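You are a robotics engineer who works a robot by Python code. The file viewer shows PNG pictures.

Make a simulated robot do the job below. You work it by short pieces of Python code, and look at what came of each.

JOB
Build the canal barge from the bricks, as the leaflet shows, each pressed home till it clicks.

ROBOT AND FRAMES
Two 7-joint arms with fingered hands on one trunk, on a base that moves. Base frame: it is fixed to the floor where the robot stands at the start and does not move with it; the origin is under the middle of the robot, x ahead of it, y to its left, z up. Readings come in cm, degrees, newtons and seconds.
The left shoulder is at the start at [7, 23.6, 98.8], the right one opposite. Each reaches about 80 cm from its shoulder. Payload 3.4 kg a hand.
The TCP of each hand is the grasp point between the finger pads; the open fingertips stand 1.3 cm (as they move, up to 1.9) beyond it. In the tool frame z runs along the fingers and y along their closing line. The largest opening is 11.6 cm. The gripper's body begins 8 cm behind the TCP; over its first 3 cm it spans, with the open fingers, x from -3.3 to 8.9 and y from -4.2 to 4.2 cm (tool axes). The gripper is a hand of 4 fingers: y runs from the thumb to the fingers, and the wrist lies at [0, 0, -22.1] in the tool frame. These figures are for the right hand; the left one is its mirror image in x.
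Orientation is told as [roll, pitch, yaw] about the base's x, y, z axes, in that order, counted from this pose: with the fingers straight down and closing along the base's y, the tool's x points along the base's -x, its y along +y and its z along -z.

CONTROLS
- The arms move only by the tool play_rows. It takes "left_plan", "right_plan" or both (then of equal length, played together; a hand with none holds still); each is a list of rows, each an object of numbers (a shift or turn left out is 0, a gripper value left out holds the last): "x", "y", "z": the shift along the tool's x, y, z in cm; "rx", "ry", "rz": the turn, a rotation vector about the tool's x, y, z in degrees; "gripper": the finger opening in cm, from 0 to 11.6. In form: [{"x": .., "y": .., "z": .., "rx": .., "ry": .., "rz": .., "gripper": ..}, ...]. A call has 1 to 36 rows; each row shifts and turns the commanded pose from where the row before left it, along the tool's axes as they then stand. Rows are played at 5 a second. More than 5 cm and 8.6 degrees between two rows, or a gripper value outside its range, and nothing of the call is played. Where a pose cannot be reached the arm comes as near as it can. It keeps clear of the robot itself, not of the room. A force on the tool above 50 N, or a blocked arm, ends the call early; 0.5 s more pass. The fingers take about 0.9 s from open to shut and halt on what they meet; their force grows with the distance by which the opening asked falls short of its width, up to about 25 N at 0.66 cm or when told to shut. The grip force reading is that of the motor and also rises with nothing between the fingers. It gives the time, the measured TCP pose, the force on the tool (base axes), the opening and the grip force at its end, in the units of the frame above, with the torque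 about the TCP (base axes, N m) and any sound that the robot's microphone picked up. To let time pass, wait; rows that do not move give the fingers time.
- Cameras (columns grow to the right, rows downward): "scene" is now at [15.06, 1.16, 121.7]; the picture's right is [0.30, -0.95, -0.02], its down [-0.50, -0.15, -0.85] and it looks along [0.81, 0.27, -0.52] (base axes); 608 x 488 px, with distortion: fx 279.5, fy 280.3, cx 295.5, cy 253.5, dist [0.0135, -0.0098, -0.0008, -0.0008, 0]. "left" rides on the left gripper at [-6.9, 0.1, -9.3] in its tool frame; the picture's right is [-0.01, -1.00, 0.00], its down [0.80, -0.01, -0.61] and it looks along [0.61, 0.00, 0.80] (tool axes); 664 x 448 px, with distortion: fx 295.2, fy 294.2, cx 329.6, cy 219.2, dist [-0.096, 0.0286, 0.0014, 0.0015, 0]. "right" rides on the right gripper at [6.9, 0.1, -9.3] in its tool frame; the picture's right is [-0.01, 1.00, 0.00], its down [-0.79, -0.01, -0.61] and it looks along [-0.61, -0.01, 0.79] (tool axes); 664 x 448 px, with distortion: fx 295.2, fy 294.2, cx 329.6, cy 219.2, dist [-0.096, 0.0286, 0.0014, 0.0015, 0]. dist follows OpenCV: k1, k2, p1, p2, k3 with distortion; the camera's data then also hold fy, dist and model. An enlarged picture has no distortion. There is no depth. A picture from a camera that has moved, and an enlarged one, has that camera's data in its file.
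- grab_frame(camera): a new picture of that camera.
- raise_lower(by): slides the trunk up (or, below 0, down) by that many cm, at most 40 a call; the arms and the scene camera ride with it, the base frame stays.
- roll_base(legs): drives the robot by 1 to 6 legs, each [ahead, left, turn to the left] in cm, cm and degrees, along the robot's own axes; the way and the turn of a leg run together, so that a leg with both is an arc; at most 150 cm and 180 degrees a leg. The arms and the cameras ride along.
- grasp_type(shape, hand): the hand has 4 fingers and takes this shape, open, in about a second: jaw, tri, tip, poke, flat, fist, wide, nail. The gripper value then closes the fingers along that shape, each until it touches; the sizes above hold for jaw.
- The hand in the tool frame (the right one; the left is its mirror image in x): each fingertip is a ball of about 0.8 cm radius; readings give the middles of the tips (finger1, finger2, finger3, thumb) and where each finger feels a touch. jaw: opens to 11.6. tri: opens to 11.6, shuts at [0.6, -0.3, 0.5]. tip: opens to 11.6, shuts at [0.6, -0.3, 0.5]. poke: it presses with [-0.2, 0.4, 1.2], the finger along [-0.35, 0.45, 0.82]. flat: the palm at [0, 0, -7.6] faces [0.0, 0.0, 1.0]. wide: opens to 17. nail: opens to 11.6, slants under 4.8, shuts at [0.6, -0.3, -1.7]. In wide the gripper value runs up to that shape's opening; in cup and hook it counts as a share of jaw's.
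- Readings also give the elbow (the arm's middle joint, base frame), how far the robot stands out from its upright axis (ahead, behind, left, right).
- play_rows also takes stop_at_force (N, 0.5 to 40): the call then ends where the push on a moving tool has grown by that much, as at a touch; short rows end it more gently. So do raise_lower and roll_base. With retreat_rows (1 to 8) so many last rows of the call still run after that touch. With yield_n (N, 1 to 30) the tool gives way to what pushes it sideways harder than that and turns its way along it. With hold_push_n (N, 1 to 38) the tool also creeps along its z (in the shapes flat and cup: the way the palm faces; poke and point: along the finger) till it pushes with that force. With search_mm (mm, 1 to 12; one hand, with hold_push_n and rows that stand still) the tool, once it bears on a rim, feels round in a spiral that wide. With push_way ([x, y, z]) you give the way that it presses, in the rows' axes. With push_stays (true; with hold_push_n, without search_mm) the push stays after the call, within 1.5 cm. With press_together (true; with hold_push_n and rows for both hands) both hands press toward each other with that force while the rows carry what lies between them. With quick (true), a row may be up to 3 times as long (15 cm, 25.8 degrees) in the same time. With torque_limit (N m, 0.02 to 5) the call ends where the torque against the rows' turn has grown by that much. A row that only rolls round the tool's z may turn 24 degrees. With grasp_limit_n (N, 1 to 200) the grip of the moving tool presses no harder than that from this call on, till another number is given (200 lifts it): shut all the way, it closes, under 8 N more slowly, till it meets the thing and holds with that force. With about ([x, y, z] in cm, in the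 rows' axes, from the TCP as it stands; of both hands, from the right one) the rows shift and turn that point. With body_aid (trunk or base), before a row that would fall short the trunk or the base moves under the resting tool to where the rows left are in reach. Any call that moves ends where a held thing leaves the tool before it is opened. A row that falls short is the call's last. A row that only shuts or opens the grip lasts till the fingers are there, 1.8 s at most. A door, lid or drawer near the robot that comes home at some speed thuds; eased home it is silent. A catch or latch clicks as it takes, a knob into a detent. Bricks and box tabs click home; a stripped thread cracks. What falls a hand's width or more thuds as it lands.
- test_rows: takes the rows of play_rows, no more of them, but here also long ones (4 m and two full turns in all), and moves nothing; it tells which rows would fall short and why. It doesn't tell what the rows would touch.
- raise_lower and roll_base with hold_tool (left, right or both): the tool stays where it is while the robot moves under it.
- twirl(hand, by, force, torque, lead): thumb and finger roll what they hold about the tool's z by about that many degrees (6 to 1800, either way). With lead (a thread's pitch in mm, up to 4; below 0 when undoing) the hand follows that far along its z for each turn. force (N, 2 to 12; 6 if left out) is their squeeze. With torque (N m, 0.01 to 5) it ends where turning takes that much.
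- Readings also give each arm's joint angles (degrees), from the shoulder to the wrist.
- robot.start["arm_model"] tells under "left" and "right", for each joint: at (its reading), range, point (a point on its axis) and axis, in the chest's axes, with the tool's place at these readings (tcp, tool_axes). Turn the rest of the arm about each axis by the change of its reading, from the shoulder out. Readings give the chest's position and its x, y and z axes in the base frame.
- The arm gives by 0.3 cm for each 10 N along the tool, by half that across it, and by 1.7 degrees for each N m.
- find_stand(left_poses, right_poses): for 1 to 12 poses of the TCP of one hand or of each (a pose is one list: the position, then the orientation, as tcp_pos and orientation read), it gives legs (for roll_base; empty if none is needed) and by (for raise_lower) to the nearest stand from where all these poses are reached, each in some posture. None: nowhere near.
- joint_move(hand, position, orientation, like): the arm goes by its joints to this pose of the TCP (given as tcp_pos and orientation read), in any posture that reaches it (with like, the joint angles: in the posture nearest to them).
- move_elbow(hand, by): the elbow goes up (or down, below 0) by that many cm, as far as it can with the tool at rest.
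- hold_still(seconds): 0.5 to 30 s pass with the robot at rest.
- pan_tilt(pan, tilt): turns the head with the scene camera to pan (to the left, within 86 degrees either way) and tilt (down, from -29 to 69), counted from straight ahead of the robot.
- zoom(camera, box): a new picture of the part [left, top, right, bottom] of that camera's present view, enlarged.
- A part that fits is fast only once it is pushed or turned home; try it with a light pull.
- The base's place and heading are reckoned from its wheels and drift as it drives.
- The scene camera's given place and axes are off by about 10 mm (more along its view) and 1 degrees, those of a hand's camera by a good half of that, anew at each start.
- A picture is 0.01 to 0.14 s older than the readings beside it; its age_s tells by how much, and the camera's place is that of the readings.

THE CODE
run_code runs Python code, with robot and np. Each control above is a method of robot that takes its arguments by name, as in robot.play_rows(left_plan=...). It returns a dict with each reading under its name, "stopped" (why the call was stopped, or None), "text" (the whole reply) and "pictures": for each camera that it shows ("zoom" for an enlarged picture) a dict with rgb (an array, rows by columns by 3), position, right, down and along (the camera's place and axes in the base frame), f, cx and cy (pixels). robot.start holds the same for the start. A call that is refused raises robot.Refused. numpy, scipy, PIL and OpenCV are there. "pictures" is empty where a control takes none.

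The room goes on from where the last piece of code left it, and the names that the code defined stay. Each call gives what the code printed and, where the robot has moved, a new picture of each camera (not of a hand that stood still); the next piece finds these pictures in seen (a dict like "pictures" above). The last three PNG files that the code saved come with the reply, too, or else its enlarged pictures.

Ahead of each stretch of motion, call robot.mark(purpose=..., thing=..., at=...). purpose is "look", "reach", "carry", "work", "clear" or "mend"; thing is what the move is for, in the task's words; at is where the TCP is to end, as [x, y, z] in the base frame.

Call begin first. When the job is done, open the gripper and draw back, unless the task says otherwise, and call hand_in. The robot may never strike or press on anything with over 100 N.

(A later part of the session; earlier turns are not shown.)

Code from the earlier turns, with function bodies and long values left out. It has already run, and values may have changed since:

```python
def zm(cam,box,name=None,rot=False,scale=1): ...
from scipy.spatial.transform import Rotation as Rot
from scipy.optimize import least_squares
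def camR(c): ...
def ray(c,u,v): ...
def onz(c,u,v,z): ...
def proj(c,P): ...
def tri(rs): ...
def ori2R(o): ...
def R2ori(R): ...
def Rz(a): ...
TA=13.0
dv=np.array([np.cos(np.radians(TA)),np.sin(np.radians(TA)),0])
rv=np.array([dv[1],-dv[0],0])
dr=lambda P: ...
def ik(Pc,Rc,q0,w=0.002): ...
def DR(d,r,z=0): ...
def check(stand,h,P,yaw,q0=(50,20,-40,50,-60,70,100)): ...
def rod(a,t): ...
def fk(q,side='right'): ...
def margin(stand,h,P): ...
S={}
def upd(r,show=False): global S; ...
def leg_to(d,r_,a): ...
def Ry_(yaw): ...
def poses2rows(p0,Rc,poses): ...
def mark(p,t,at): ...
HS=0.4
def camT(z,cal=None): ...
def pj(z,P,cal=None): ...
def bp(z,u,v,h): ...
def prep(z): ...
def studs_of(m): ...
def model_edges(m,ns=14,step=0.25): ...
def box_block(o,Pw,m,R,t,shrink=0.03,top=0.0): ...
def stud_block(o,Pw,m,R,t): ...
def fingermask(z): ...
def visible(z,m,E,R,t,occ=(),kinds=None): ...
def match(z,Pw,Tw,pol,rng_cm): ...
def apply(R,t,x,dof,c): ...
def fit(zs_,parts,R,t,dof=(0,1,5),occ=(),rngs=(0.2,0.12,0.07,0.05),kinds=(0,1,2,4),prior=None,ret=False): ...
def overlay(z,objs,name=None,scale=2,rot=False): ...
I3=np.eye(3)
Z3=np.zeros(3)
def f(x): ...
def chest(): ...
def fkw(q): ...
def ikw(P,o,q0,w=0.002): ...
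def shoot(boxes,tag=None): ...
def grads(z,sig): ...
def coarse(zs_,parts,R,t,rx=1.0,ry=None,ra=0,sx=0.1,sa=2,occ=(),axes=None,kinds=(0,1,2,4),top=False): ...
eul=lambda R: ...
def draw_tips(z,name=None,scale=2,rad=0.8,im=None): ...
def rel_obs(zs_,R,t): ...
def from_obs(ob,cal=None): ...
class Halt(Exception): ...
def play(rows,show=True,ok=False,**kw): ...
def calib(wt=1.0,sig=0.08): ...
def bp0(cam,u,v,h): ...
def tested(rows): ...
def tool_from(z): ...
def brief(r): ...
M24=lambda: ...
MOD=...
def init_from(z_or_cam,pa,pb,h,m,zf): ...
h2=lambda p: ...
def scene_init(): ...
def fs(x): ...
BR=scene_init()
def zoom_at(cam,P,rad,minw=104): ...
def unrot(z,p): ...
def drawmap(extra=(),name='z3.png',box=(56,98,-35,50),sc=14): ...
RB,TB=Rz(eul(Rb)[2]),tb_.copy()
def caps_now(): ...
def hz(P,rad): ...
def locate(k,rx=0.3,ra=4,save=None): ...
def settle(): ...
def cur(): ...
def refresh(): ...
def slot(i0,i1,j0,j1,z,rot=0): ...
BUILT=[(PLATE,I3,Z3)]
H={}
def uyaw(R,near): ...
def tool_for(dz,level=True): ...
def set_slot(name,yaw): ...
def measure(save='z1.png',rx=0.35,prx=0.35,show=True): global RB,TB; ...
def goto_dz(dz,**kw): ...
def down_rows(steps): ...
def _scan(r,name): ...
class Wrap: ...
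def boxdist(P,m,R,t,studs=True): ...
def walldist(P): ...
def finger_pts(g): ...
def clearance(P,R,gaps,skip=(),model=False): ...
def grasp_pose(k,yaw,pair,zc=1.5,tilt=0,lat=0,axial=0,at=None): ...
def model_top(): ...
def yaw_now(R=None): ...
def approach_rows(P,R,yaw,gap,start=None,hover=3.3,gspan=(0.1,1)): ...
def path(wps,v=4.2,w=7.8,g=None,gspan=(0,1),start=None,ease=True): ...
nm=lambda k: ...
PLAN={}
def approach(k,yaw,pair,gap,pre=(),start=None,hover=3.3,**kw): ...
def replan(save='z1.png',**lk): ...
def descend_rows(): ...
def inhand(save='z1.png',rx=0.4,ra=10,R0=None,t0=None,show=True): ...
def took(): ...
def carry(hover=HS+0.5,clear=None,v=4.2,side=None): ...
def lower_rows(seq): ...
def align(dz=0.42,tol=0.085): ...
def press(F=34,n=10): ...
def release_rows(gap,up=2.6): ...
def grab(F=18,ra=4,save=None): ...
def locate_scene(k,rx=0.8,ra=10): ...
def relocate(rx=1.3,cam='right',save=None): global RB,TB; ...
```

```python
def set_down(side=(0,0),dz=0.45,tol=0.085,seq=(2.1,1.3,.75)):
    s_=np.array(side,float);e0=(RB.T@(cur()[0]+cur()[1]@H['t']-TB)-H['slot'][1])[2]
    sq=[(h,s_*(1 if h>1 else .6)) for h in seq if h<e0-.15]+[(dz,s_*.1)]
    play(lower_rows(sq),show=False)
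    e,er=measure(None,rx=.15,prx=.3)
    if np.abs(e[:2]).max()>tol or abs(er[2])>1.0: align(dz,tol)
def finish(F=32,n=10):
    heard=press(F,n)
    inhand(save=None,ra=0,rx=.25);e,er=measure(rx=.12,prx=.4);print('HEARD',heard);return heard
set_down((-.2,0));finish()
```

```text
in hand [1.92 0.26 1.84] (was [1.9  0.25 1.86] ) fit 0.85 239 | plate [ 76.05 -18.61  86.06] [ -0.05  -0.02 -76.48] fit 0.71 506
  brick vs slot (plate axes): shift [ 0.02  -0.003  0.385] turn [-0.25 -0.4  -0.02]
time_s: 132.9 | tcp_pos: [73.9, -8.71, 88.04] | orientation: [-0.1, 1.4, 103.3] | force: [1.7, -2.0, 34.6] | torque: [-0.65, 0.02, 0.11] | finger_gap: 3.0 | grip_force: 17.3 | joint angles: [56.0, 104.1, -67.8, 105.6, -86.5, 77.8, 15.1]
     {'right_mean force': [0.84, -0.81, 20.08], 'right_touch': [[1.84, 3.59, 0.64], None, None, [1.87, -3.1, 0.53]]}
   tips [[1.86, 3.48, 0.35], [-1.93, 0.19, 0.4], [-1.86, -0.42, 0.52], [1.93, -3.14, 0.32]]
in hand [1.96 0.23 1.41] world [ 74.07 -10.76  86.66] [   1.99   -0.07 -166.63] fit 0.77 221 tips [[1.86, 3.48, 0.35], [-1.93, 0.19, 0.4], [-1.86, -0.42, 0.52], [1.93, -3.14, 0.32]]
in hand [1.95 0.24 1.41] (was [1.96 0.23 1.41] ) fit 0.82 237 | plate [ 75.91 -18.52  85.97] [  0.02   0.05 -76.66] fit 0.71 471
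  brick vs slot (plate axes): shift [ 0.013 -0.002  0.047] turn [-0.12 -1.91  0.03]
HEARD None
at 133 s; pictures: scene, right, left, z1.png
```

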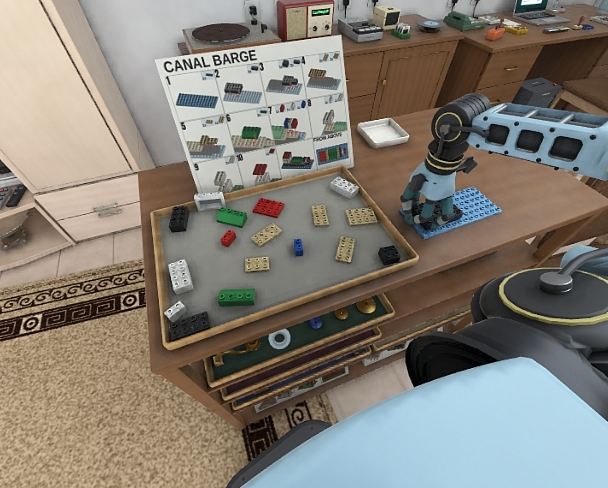

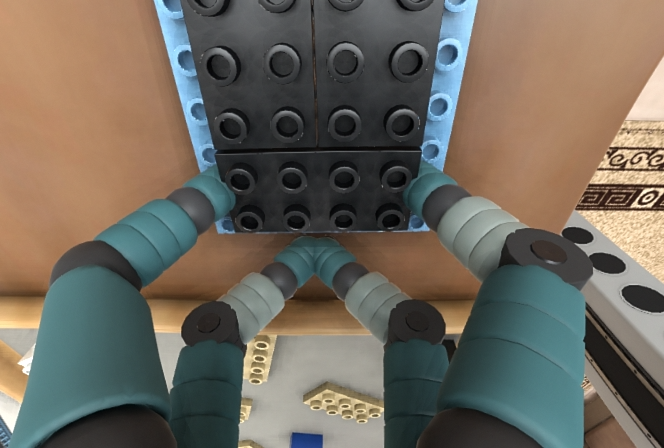

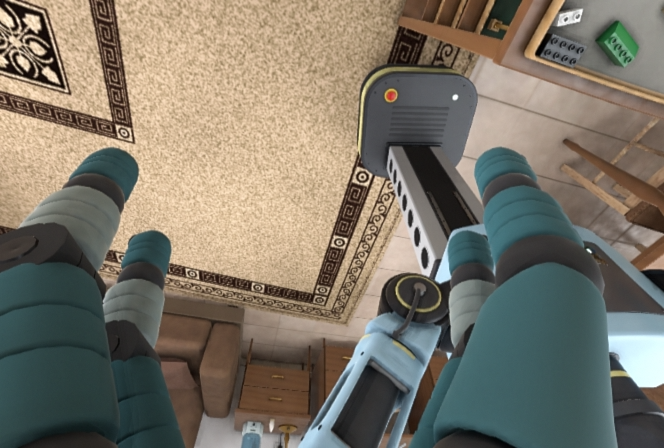

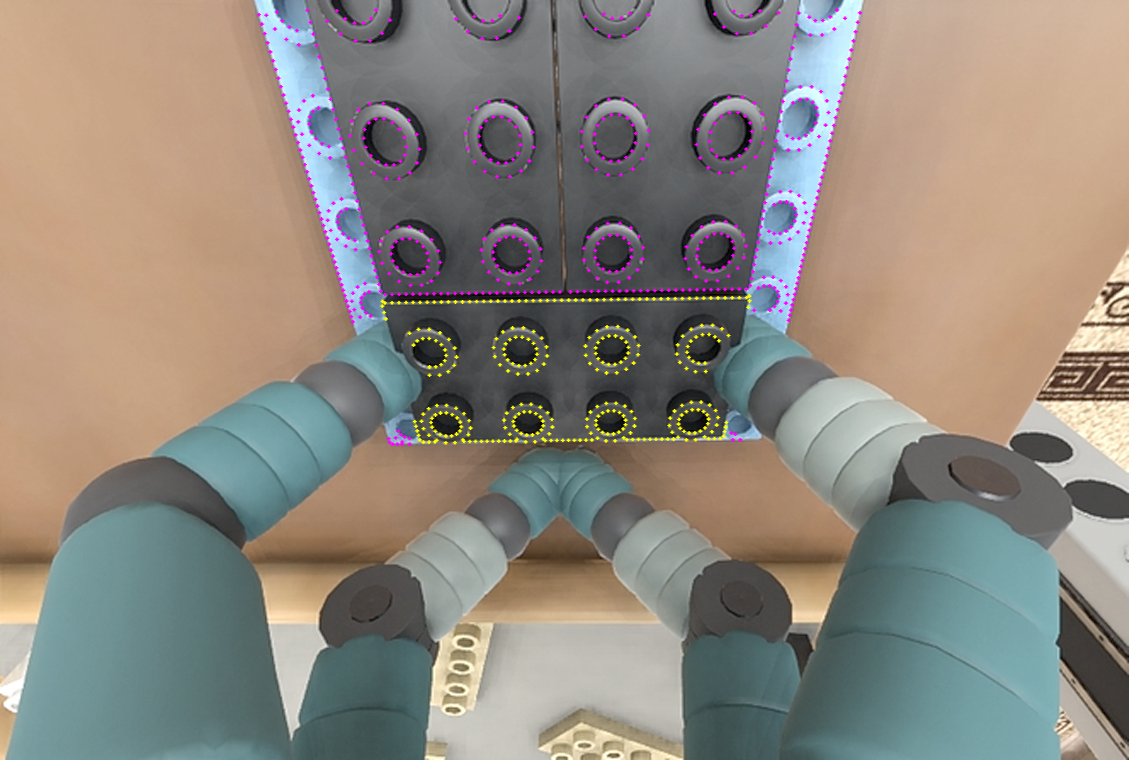

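```python
def unload_rows():
    u=max(0,S['right_contact_force'][2])*0.036
    return down_rows([-u*.6,-u*.4]) if u>.15 else []
def seat_state(k,slot_,save=None,prx=.5,rx=.15,z0=0.1,ra=0):
    """pose of a brick standing on the model, relative to its slot"""
    global RB,TB
    settle();m=MOD[k];Rl,tl=slot_;C=TB+RB@tl;z2=hz(C,8.0)
    oc=[(m,RB@Rl,C)]
    Rm,tm,s2=coarse([z2],BUILT+[(m,Rl,tl+[0,0,z0])],Rz(eul(RB)[2]),TB,prx,ra=1.5,sa=.75,sx=0.06)
    oc=[(m,Rm@Rl,tm+Rm@(tl+[0,0,z0]))]
    z1=hz(tm+Rm@tl+[0,0,m['h']*.7],max(m['n'])*.8+1.0)
    Rm,tm,i2=fit([z2,z1],BUILT,Rm,tm,dof=range(6),occ=oc,rngs=(0.12,0.08,0.05),kinds=(0,1))
    Rh,th,s1=coarse([z1],[(m,I3,Z3)],Rm@Rl,tm+Rm@(tl+[0,0,z0]),rx,sx=.05,ra=ra,sa=1.5)
    Rh,th,i1=fit([z1],[(m,I3,Z3)],Rh,th,dof=range(6),rngs=(0.15,0.1,0.07,0.05))
    e=Rm.T@(th-tm)-tl;er=Rot.from_matrix(Rm.T@Rh@Rl.T).as_rotvec(degrees=True)
    print('plate',tm.round(2),eul(Rm),i2['inl'],i2['n'],'| brick vs slot',e.round(3),er.round(2),i1['inl'],i1['n'])
    if save:
        z2['gam']=0.75;overlay(z2,[(dict(m,col=(255,255,0)),Rh,th)]+[(mm,Rm@Rl_,tm+Rm@tl_) for mm,Rl_,tl_ in BUILT],save,scale=1.7)
    if i2['inl']>.4: RB,TB=Rm,tm
    else: raise Halt('poor fit')
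    return e,er
mark('mend','black 2x4 brick',cur()[0]+[0,0,1.7])
play(unload_rows()+[dict(gripper=7.0)]+down_rows([-1.2,-1.5])+[dict(gripper=1.6)])
print(S['right_fingertips'])
seat_state('k5',H['slot'],'z1.png',prx=.9)
```

```text
time_s: 137.1 | tcp_pos: [73.91, -8.88, 90.54] | orientation: [0.4, -0.3, 103.3] | force: [-0.1, 0.2, -0.1] | torque: [0.0, 0.04, 0.01] | finger_gap: 1.52 | grip_force: 0.1 | joint angles: [57.2, 105.5, -64.4, 105.6, -83.3, 82.1, 13.8]
[[1.89, 1.34, 0.43], [-1.91, 1.43, 0.38], [-1.82, -1.41, 0.45], [1.94, -1.48, 0.53]]
plate [ 76.03 -18.44  86.  ] [  0.     0.07 -77.26] 0.72 625 | brick vs slot [ 0.015 -0.004  0.032] [-0.21 -2.01  0.05] 0.81 140
at 137 s; pictures: scene, right, left, z1.png
```

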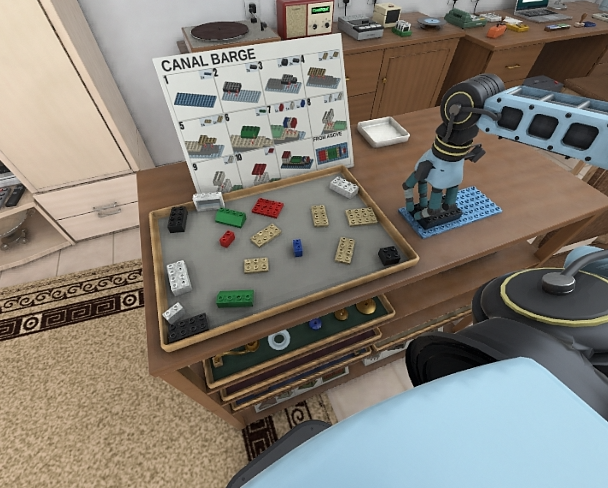

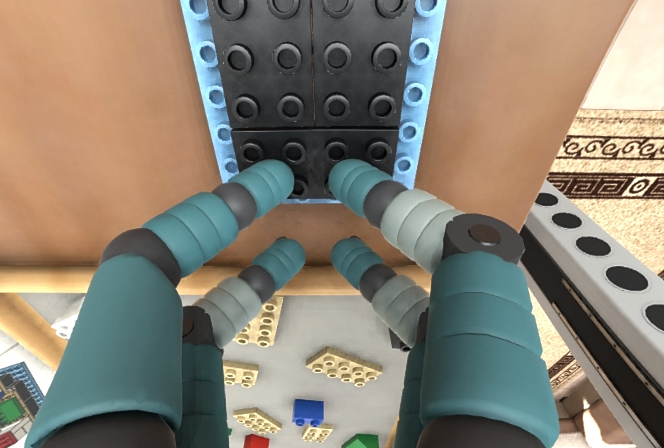

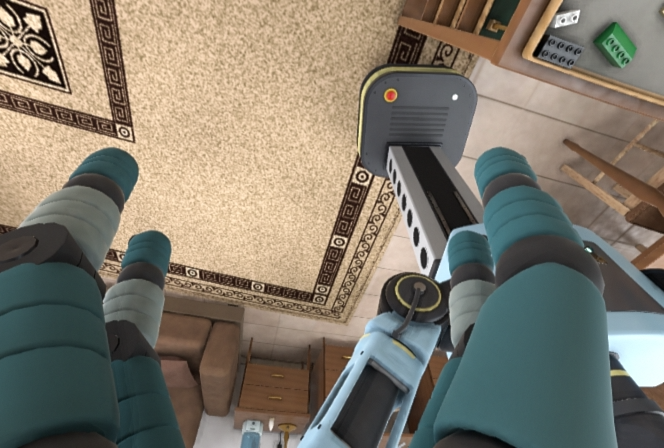

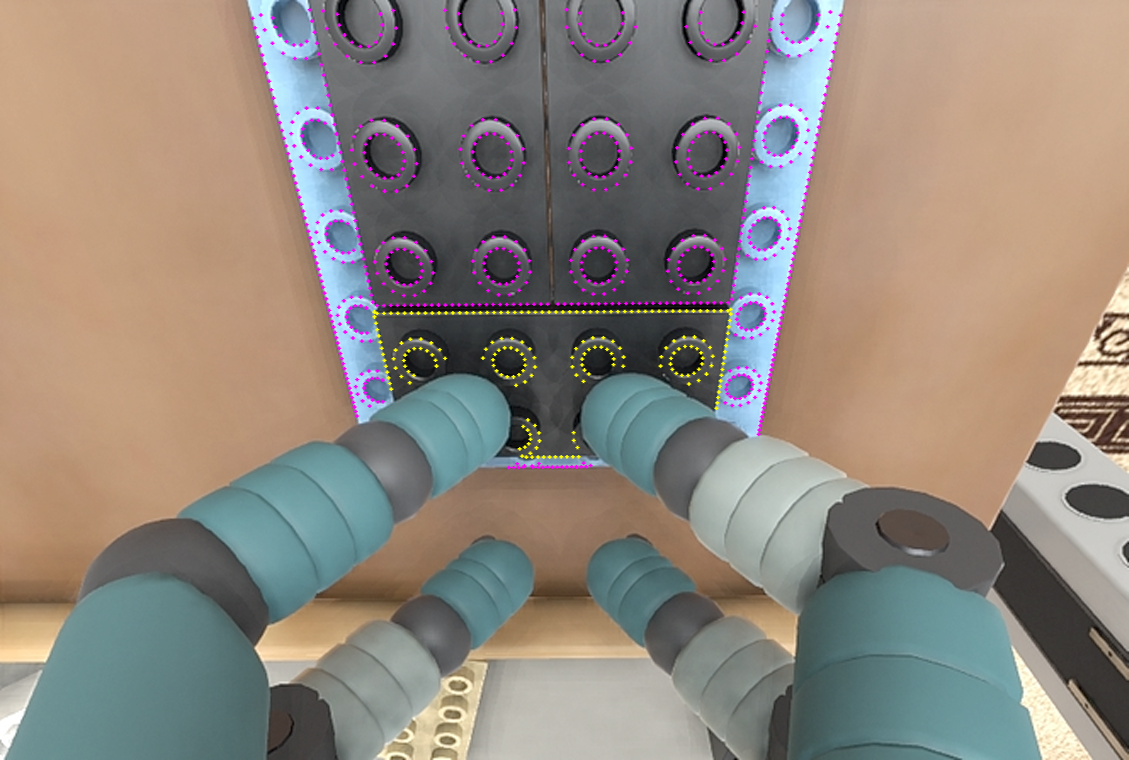

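```python
def top_pose(k,slot_,pair,yaw,off=(0,0),dz=0.0):
    Rl,tl=slot_;C=TB+RB@(tl+[off[0],off[1],MOD[k]['h']+HS+0.8+dz]);y0=eul(RB)[2];y=y0+90*round((yaw-y0)/90);Rt=Ry_(y)
    return C-Rt@np.array([1.9*pair,0,.46]),Rt
def top_press(k,slot_,pair,yaw,off=(0,0),F=33,n=10,dz=0.05,g=None):
    P,Rt=top_pose(k,slot_,pair,yaw,off,dz);p,R=cur();mark('work',nm(k),P)
    play(poses2rows(p,R,[(P,Rt,g)]),show=False)
    r=play([dict()]*n,hold_push_n=F,ok=True);print('   tips',S['right_fingertips'],'HEARD',r.get('heard'));return r.get('heard')
top_press('k5',H['slot'],1,103,off=(0.45,0))
seat_state('k5',H['slot'],'z1.png',z0=0)
```

```text
time_s: 140.4 | tcp_pos: [73.9, -9.16, 89.83] | orientation: [-0.8, 1.3, 102.5] | force: [0.5, -0.9, 37.7] | torque: [-0.6, -0.19, -0.04] | finger_gap: 1.43 | grip_force: 0.0 | joint angles: [56.1, 105.7, -65.3, 105.8, -85.1, 79.3, 14.6]
     {'right_mean force': [1.03, -1.07, 25.56], 'right_touch': [[1.62, 1.4, 1.19], None, None, [1.62, -1.5, 1.15]], 'heard': 'click'}
   tips [[1.84, 1.41, 0.37], [-1.97, 1.58, 0.5], [-1.95, -1.57, 0.36], [1.86, -1.49, 0.46]] HEARD click
plate [ 76.05 -18.44  85.91] [  0.05   0.07 -77.28] 0.71 625 | brick vs slot [ 0.019 -0.007 -0.005] [-0.37 -0.35  0.13] 0.84 123
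at 140 s; pictures: scene, right, left, z1.png
```

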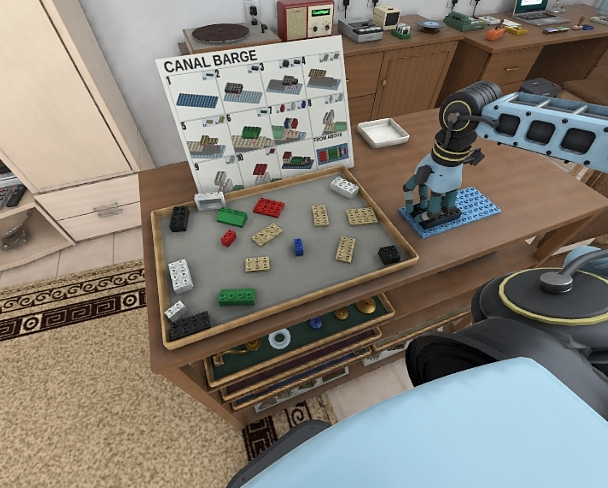

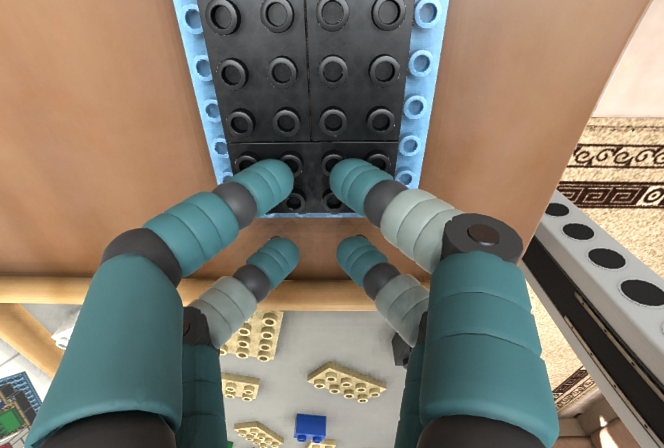

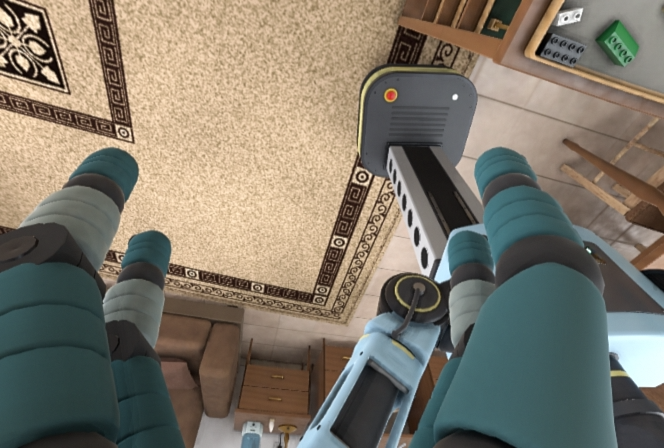

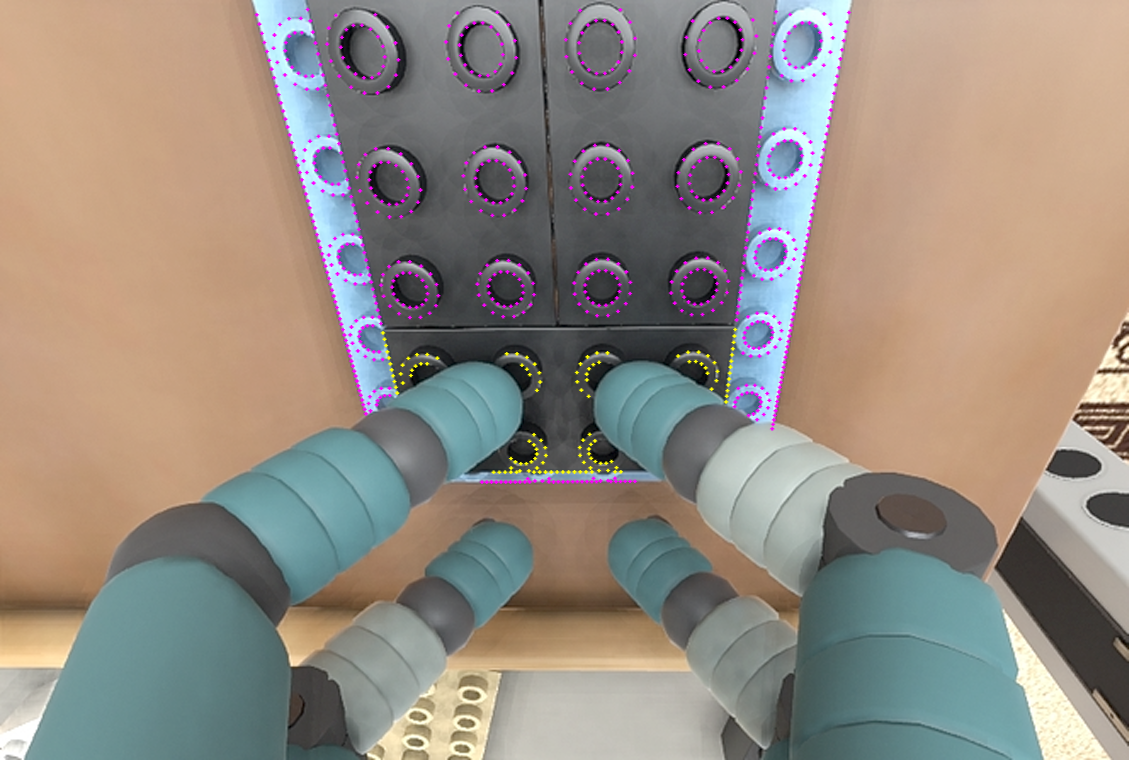

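```python
BUILT.append((MOD['k5'],)+H['slot']);H.clear();settle()
sN=dict(S['camnow']['scene'],cam='scene')
def sray(c,u,v):
    o,w=ray(c,u,v);q=camR(c)@w;R,o=camT(c);return o,R.T@q
zl=zm('scene',[140,20,370,205],'z1.png',scale=2);zl['cam']='scene'
for lat in(0,-.4,-.8):
  for ax in (0,.25,-.25):
    print(lat,ax,clearance(*grasp_pose('k1',177.9,0,zc=1.45,lat=lat,axial=ax),[3.9,2.3],skip=['k1']))
```

```text
0 0 {'win': 0.33, 'k1': 0.38, 'wall': 0.5, 'g1': 4.05}
0 0.25 {'k1': 0.13, 'win': 0.32, 'wall': 0.57, 'g1': 3.85}
0 -0.25 {'k1': 0.13, 'win': 0.38, 'wall': 0.44, 'g1': 4.27}
-0.4 0 {'k1': 0.38, 'win': 0.72, 'wall': 0.89, 'g1': 4.14}
-0.4 0.25 {'k1': 0.13, 'win': 0.72, 'wall': 0.95, 'g1': 3.94}
-0.4 -0.25 {'k1': 0.13, 'win': 0.76, 'wall': 0.83, 'g1': 4.35}
-0.8 0 {'k1': 0.38, 'wall': 1.07, 'win': 1.12, 'g1': 4.26}
-0.8 0.25 {'k1': 0.13, 'win': 1.12, 'wall': 1.29, 'g1': 4.09}
-0.8 -0.25 {'k1': 0.13, 'wall': 0.86, 'win': 1.15, 'g1': 4.46}
at 140 s; pictures: z1.png
```

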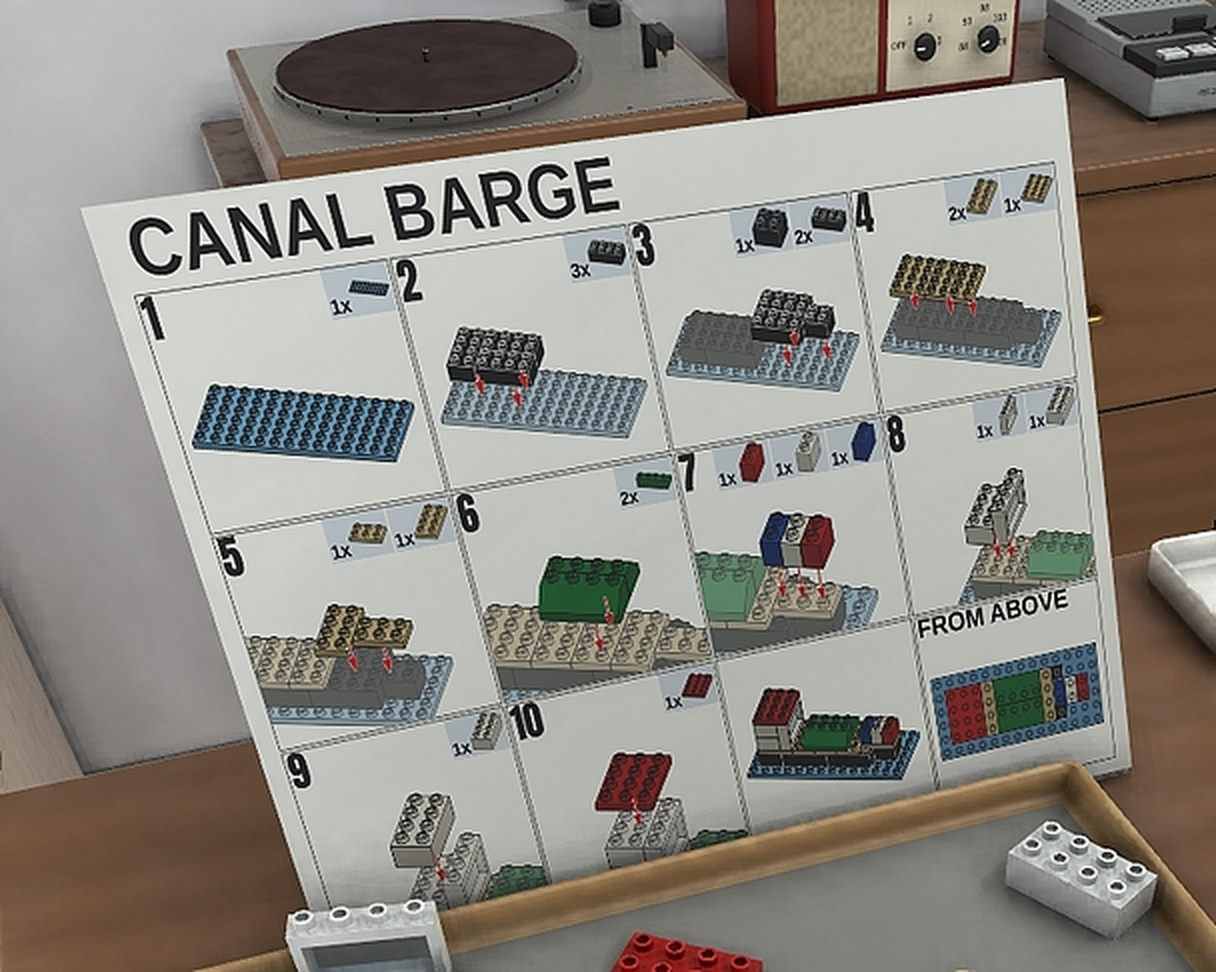

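```python
BRc=bp(zl,*h2((1131,768)),86.2)
def lf(x):
    ex=Rz(x[0])@rv;ey=Rz(x[0])@dv*np.sin(np.radians(x[1]))+np.array([0,0,np.cos(np.radians(x[1]))])
    return ex,ey,BRc-ex*x[2]+ey*x[3],BRc+ey*x[3],BRc-ex*x[2]+ey*x[4]
def f(x):
    _,_,TL,TR,LE=lf(x);return np.r_[pj(zl,TL)[0]-h2((82,208)),pj(zl,TR)[0]-h2((1063,79)),pj(zl,LE)[0]-h2((312,905))]
s=least_squares(f,[0,15,40,30,3]);ex,ey,TL,TR,LE=lf(s.x);print(s.x,s.fun,dr(BRc),dr(TL),TL[2],dr(TR),dr(LE),LE[2])
LEAF=(BRc,ex,ey,s.x[2],s.x[3])
def leafdist(P):
    O,ex,ey,W,Hh=LEAF;q=P-O;a=q@ex;b=q@ey;n=q@np.cross(ex,ey)
    return np.sqrt(np.maximum(np.maximum(a,-W-a),0)**2+np.maximum(np.maximum(-b,b-Hh),0)**2+n**2)
BODY=np.array([(x,y,z) for x in(-3.3,3.3) for y in(-4.2,4.2) for z in(-8,-12,-17,-22,-26)]+[(8.9,y,z) for y in(-1.8,1.8) for z in(-8,-11,-13)]+[(-5.5,y,z) for y in(-1.3,1.3) for z in(-8,-12.5)]+[(x,y,-22) for x in(-5,5) for y in(-5,5)])
def leafclear(P,R,g):
    q,rad=finger_pts(g);return round(float(min((leafdist(q@R.T+P)-rad).min(),leafdist(BODY@R.T+P).min())),2)
print(leafclear(*grasp_pose('k1',177.9,0,zc=1.45),3.9))
def leave_top(up=1.2):
    mark('clear','barge',cur()[0]+[0,0,up]);u=max(0,S['right_contact_force'][2])*0.036
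    play(down_rows([-u*.6,-u*.4-up*.3,-up*.7]),show=False)
if leafclear(*grasp_pose('k1',177.9,0,zc=1.45),3.9)>1.2:
    leave_top();approach('k1',177.9,0,4.0,zc=1.45,lat=-0.15,hover=4.2);replan()
```

```text
[-0.242 30.133 42.052 30.166  2.923] [ 0.538  0.345 -0.035 -0.583 -0.562  0.184] (94.2, 22.5) (109.5, -19.5) 112.28932679947113 (109.3, 22.5) (95.8, -19.6) 88.72817846159624
2.52
right hand would fall short: row 15 (row 15: the arm is stretched; short by 1.5 cm and 2.0 degrees; no clear posture reaches the last pose from here; it does with the base 10.0 cm ahead and 0.0 to the left; it does with the tool turned by [10.0, -11.0, 0.0] degrees about the base axes; with body_aid the robot looks for a place from which the rows are in reach)
right fingertips at the last pose, as now bent (base frame): [[83.5, 43.3, 92.3], [79.7, 43.4, 92.3], [79.9, 46.6, 92.4], [83.6, 46.6, 92.4]]
Traceback (most recent call last):
  File "code73", line 21, in <module>
    leave_top();approach('k1',177.9,0,4.0,zc=1.45,lat=-0.15,hover=4.2);replan()
                ~~~~~~~~^^^^^^^^^^^^^^^^^^^^^^^^^^^^^^^^^^^^^^^^^^^^^^
  File "code56", line 34, in approach
    play(tested(list(pre)+approach_rows(P,R,yaw,gap,start,hover)))
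         ~~~~~~^^^^^^^^^^^^^^^^^^^^^^^^^^^^^^^^^^^^^^^^^^^^^^^^^^
  File "code32", line 4, in tested
    if 'every row is in reach' not in for_: print(for_); raise Halt('reach')
                                                         ^^^^^^^^^^^^^^^^^^^
Halt: reach
at 142 s; pictures: scene, right, left
```

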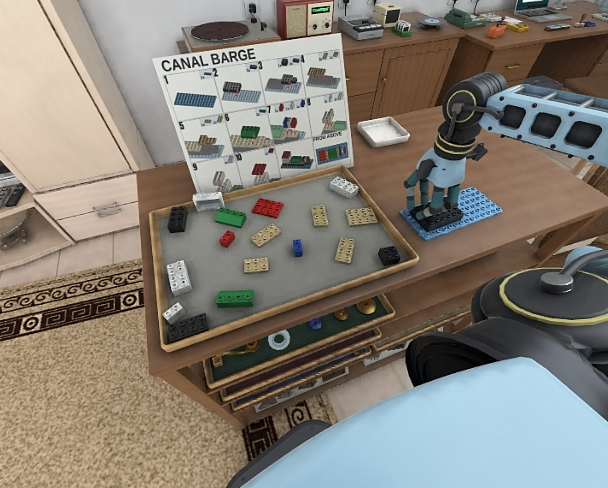

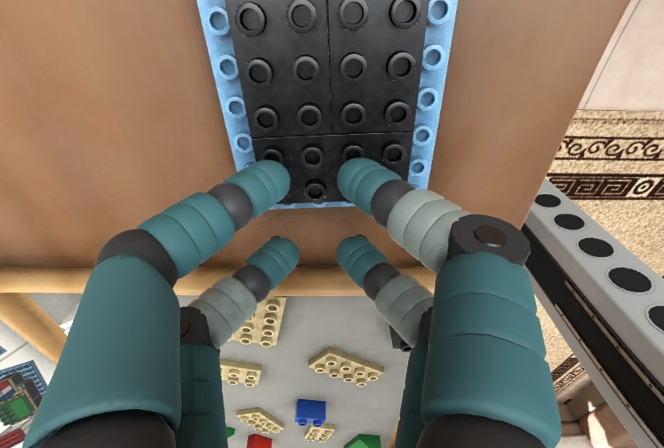

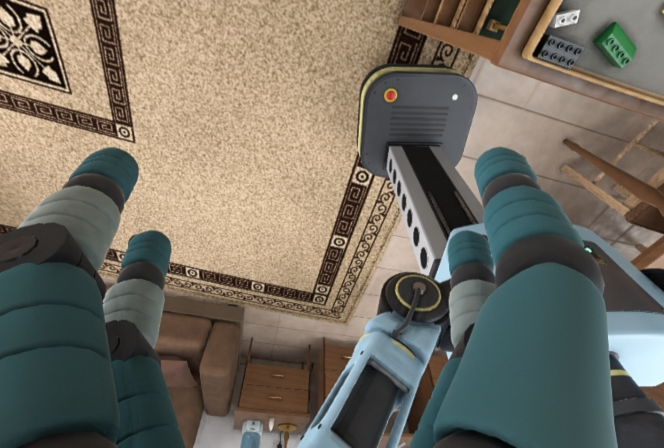

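```python
zL=zm('left',[340,10,540,145],'z1.png',scale=2)
lc=robot.grab_frame(camera='left')['pictures']['left']
print(S['robot x, y, heading'],S['stands out'])
for st in [(25.9,-19.3,12.5),(25.5,-21,19),(25.3,-21.5,20)]:
    print(st,{k:int(margin(st,14,P)[0]) for k,P in dict(k1=BR['k1'][1]+[0,0,2],k1h=BR['k1'][1]+[0,0,6.3],win=BR['win'][1]+[0,0,6],k22=BR['k22'][1]+[0,0,2],k22h=BR['k22'][1]+[0,0,6],tc=BR['tc'][1]+[0,0,1.3],bow=DR(70,47,92)).items()},
          'dist',[round(float(np.linalg.norm((P-(DR(*st[:2])+Rz(TA+st[2])@[6.8,-23.6,0]))[:2])),1) for P in (BR['k1'][1],BR['win'][1],BR['k22'][1],DR(70,47))])
```

```text
[20.9, 24.59, 25.5] [46.5, 26.3, 44.9, 62.4]
(25.9, -19.3, 12.5) {'k1': -1, 'k1h': -1, 'win': -1, 'k22': 8, 'k22h': 8, 'tc': 16, 'bow': 30} dist [59.2, 58.0, 28.2, 55.2]
(25.5, -21, 19) {'k1': 28, 'k1h': 27, 'win': 26, 'k22': 7, 'k22h': 7, 'tc': 12, 'bow': 38} dist [56.0, 55.1, 27.9, 56.7]
(25.3, -21.5, 20) {'k1': 29, 'k1h': 26, 'win': 24, 'k22': 8, 'k22h': 7, 'tc': 12, 'bow': 36} dist [55.6, 54.7, 28.2, 57.3]
at 142 s; pictures: z1.png
```

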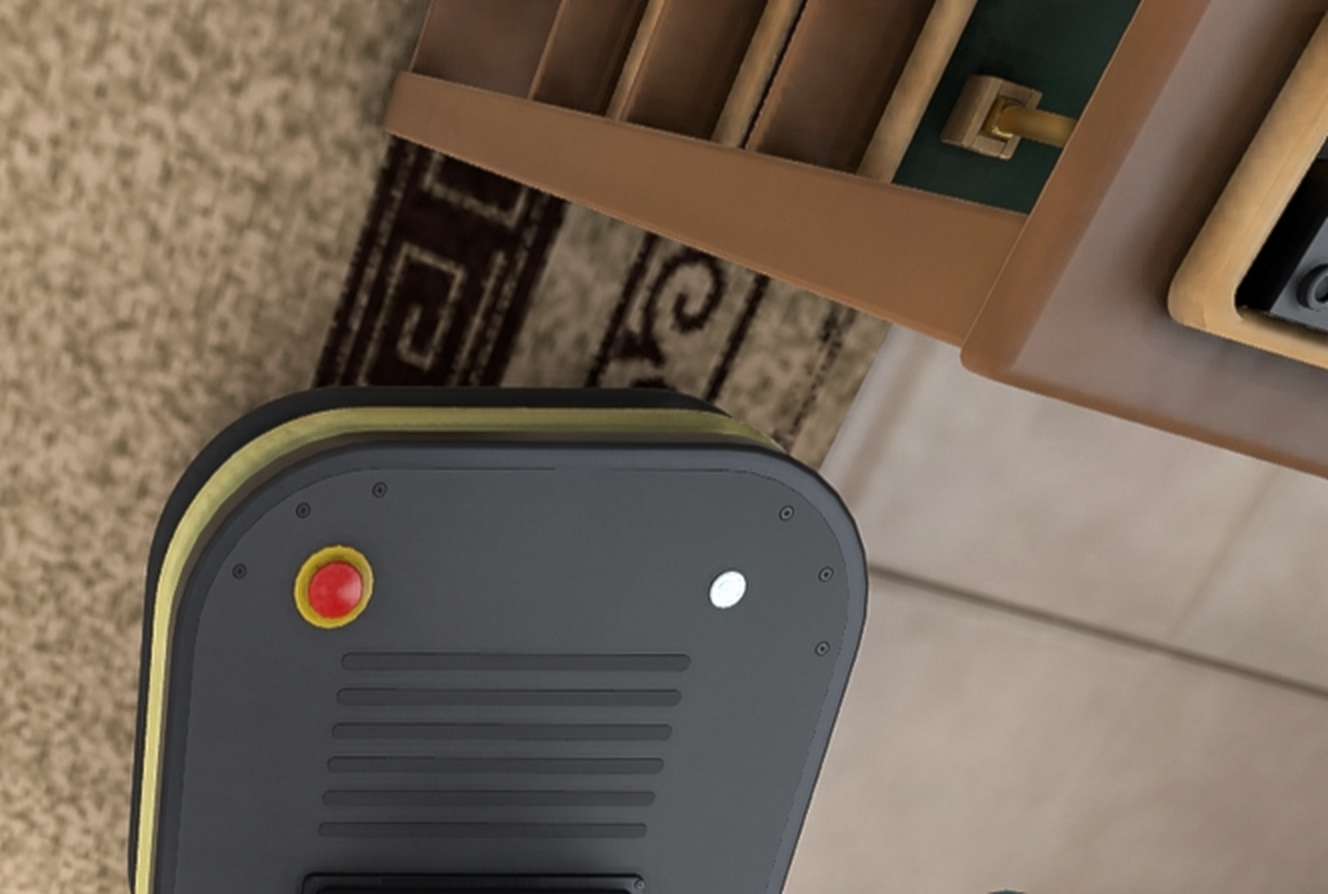

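```python
mark('reach','black 2x4 brick',BR['k1'][1]+[0,0,2])
L=leg_to(25.6,-19.8,20);print(L);upd(robot.roll_base(legs=[L]),True);print(S['robot x, y, heading'])
settle()
for k in ['tc','ta','t23','r34','w1','k1','g2','b12']: locate_scene(k,.6,3)
relocate(cam='scene',rx=.8)
```

```text
[-0.13256675151346706, 0.6033021245578053, 7.5]
time_s: 143.4 | tcp_pos: [77.47, -1.59, 90.71] | orientation: [0.0, -0.1, 110.3] | force: [0.8, -0.1, -0.1] | torque: [-0.02, -0.03, -0.01] | finger_gap: 1.7 | grip_force: 0.0 | joint angles: [56.4, 106.0, -63.6, 105.6, -83.1, 81.8, 13.8]
[20.48, 24.28, 32.8]
scene tc [68.034  9.202 86.4  ] 155.0 [ 0.02 -0.1   0.  ] 0.88 0.81
scene ta [74.739 25.411 86.4  ] -55.7 [ 0.03 -0.1   0.  ] 0.85 0.81
scene t23 [66.958 28.051 86.4  ] -91.7 [ 0.04 -0.1   0.  ] 0.9 0.83
scene r34 [83.36  24.247 86.4  ] -117.1 [ 0.03 -0.11  0.  ] 0.77 0.76
scene w1 [65.892 42.997 86.4  ] -164.3 [ 0.04 -0.09  0.  ] 0.84 0.85
scene k1 [82.034 44.834 86.4  ] 177.9 [ 0.04 -0.11  0.  ] 0.79 0.71
scene g2 [59.973 32.208 86.4  ] 83.9 [ 0.02 -0.08  0.  ] 0.65 0.68
scene b12 [69.653 19.116 86.4  ] 179.9 [-0.03 -0.25  0.  ] 0.67 0.88
plate by scene [ 75.78 -18.57  85.98] [  0.    0.  -75.3] moved [-0.27 -0.13  0.07] 0.8 0.38 1635
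at 143 s; pictures: scene, right, left, 413_zoom.png, 414_zoom.png, 415_zoom.png
```

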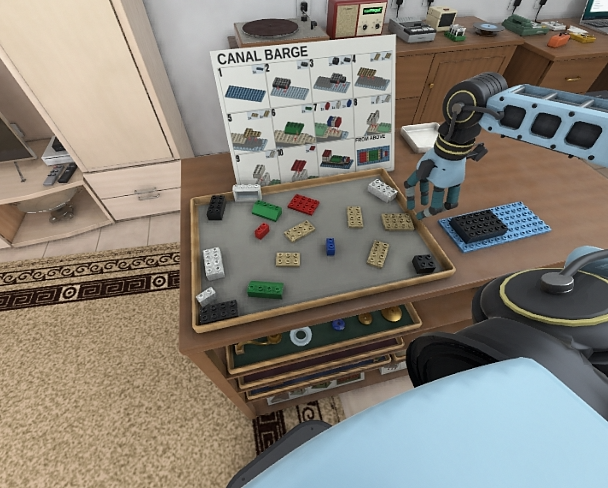

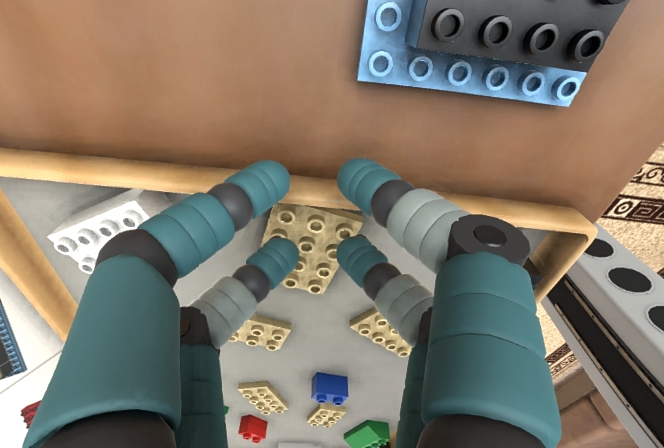

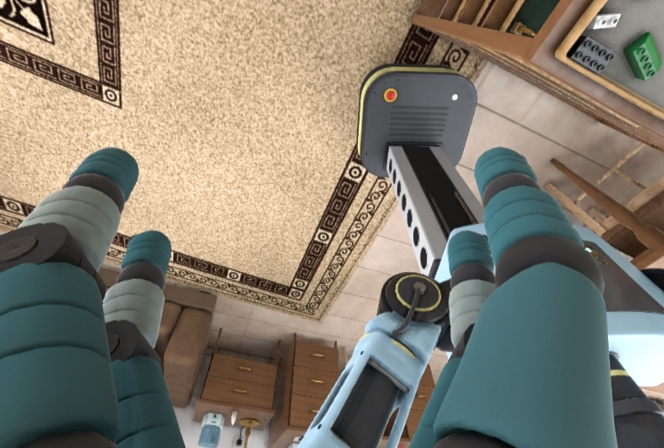

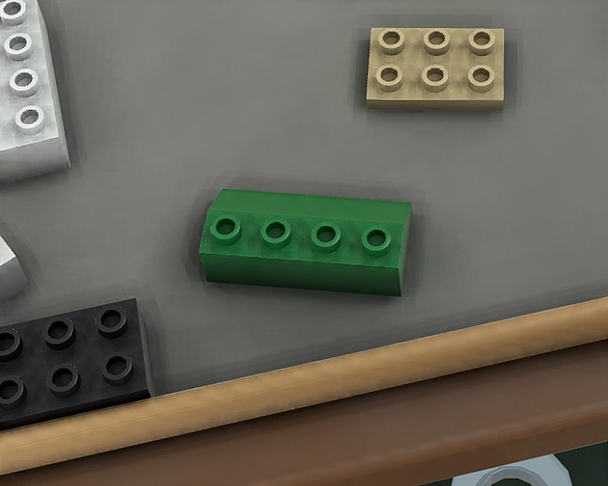

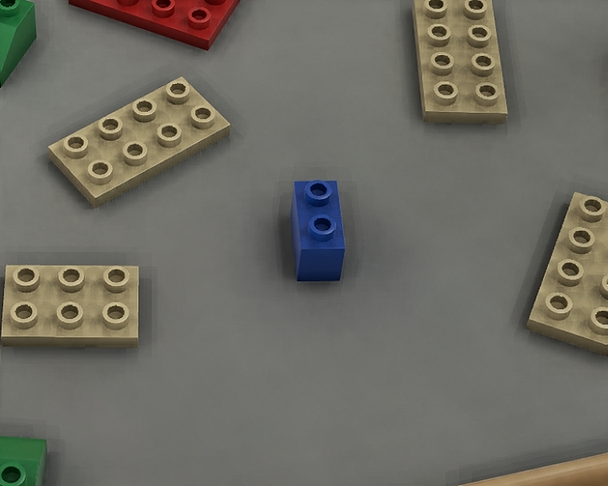

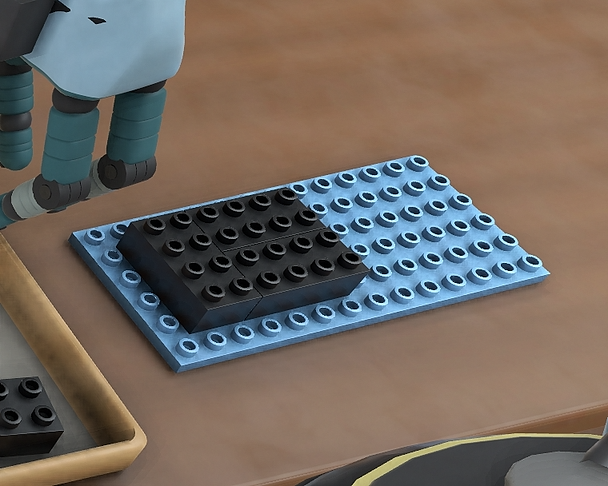

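```python
approach('k1',177.9,0,4.0,zc=1.45,lat=-0.15,hover=4.3);settle();locate('win');replan()
```

```text
time_s: 147.3 | tcp_pos: [81.57, 44.94, 92.85] | orientation: [-0.1, 0.3, 177.9] | force: [0.6, -0.5, 0.1] | torque: [-0.01, 0.01, 0.01] | finger_gap: 4.01 | grip_force: 0.1 | joint angles: [83.4, 14.0, -67.3, 44.5, -110.1, 99.4, -27.6]
located win [86.023 37.87  86.4  ] -89.94 moved [ 0.24 -0.02  0.  ] 0.82 0.67 159
located k1 [82.219 44.966 86.4  ] 177.94 moved [0.23 0.02 0.  ] 0.76 0.82 267
clearance {'wall': 0.41, 'k1': 0.43, 'win': 0.48, 'g1': 4.04}
at 147 s; pictures: scene, right, z1.png
```

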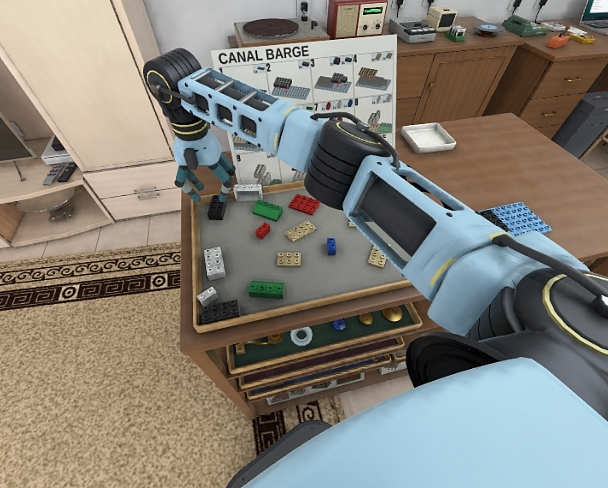

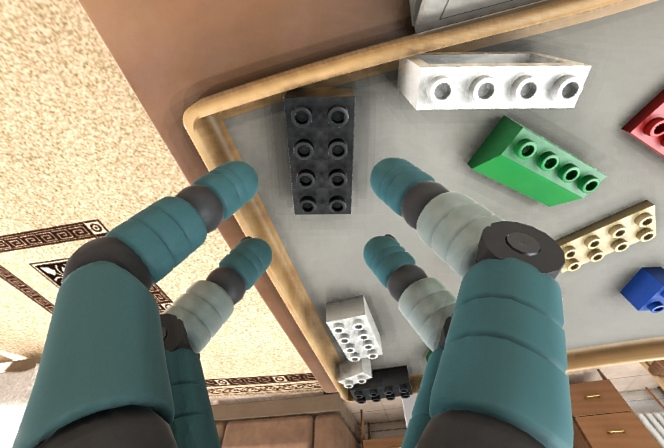

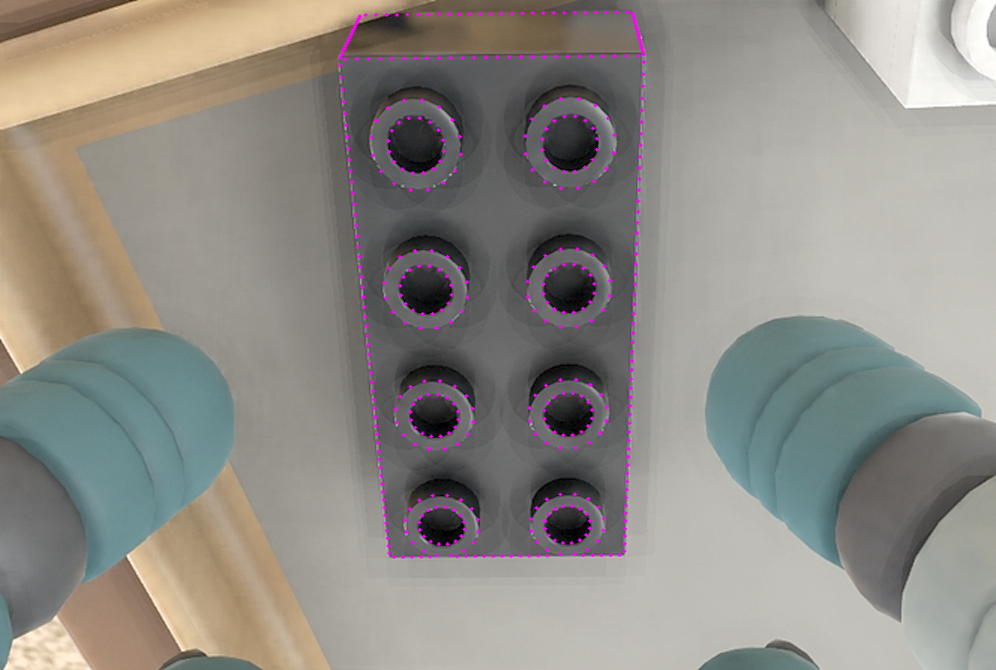

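```python
def vrows(steps):
    Rt=ori2R(PLAN['o']);d=Rt.T@np.array([0,0,1.]);return [dict(x=float(d[0]*s),y=float(d[1]*s),z=float(d[2]*s)) for s in steps]
def grab(F=18,ra=4,save=None,pre=None):
    play(descend_rows()+([dict(gripper=pre)] if pre else [])+[dict(gripper=0)]+vrows([.12,.18,0]),grasp_limit_n=F);took()
    if S['right_grip_force']<0.7*F: play([dict(gripper=0),dict()],grasp_limit_n=F)
    H['t']=H['t'];inhand(save=save,ra=ra)
    p,R=cur();zb=(p+R@H['t'])[2]
    if S['right_grip_force']<0.7*F: raise Halt('weak grip')
grab(pre=2.4)
set_slot('D',103);print(H['yaw'])
carry(hover=2.5,side=(.25,0,0),clear=91.3)
inhand(save=None,ra=2);relocate(.8);measure()
```

```text
time_s: 150.4 | tcp_pos: [82.13, 44.82, 88.43] | orientation: [0.0, -0.3, 178.0] | force: [0.5, 0.0, -0.3] | torque: [0.02, -0.04, 0.0] | finger_gap: 2.51 | grip_force: 18.4 | joint angles: [80.0, 12.9, -68.7, 40.6, -110.7, 94.6, -30.0]
     {'right_touch': [[1.9, 1.68, 0.3], [-1.92, 1.53, 0.37], [-1.9, -1.64, 0.28], [1.84, -1.55, 0.35]]}
in hand [ 0.16 -0.    1.89] world [82.46 44.83 86.56] [ -0.05  -0.13 177.58] fit 0.81 205 tips [[1.93, 1.77, 0.3], [-1.92, 1.66, 0.46], [-1.92, -1.82, 0.24], [1.76, -1.68, 0.36]]
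105.11373730191485
time_s: 155.2 | tcp_pos: [74.7, -22.24, 91.01] | orientation: [0.5, -0.2, 105.0] | force: [-0.4, 0.9, -0.2] | torque: [-0.06, -0.07, 0.02] | finger_gap: 2.55 | grip_force: 17.3 | joint angles: [59.2, 119.0, -77.3, 82.4, -73.4, 78.1, -18.8]
     {'right_touch': [[1.93, 1.61, 0.3], [-1.85, 1.49, 0.34], [-1.91, -1.64, 0.31], [1.84, -1.54, 0.31]]}
in hand [ 0.2  -0.02  1.89] world [ 74.94 -22.46  89.2 ] [  0.31  -0.21 104.44] fit 0.87 213 tips [[1.93, 1.77, 0.3], [-1.92, 1.66, 0.46], [-1.92, -1.82, 0.24], [1.77, -1.83, 0.23]]
plate by right [ 75.59 -18.08  85.91] [ -0.23   0.45 -75.1 ] moved [-0.19  0.49 -0.07] 0.38 0.26 355
in hand [ 0.2  -0.02  1.89] (was [ 0.2  -0.02  1.89] ) fit 0.92 226 | plate [ 75.63 -18.44  86.18] [ -0.06   0.12 -75.5 ] fit 0.74 1105
  brick vs slot (plate axes): shift [ 0.519 -0.081  2.393] turn [-0.24  0.1  -0.05]
at 155 s; pictures: scene, right, z1.png
```

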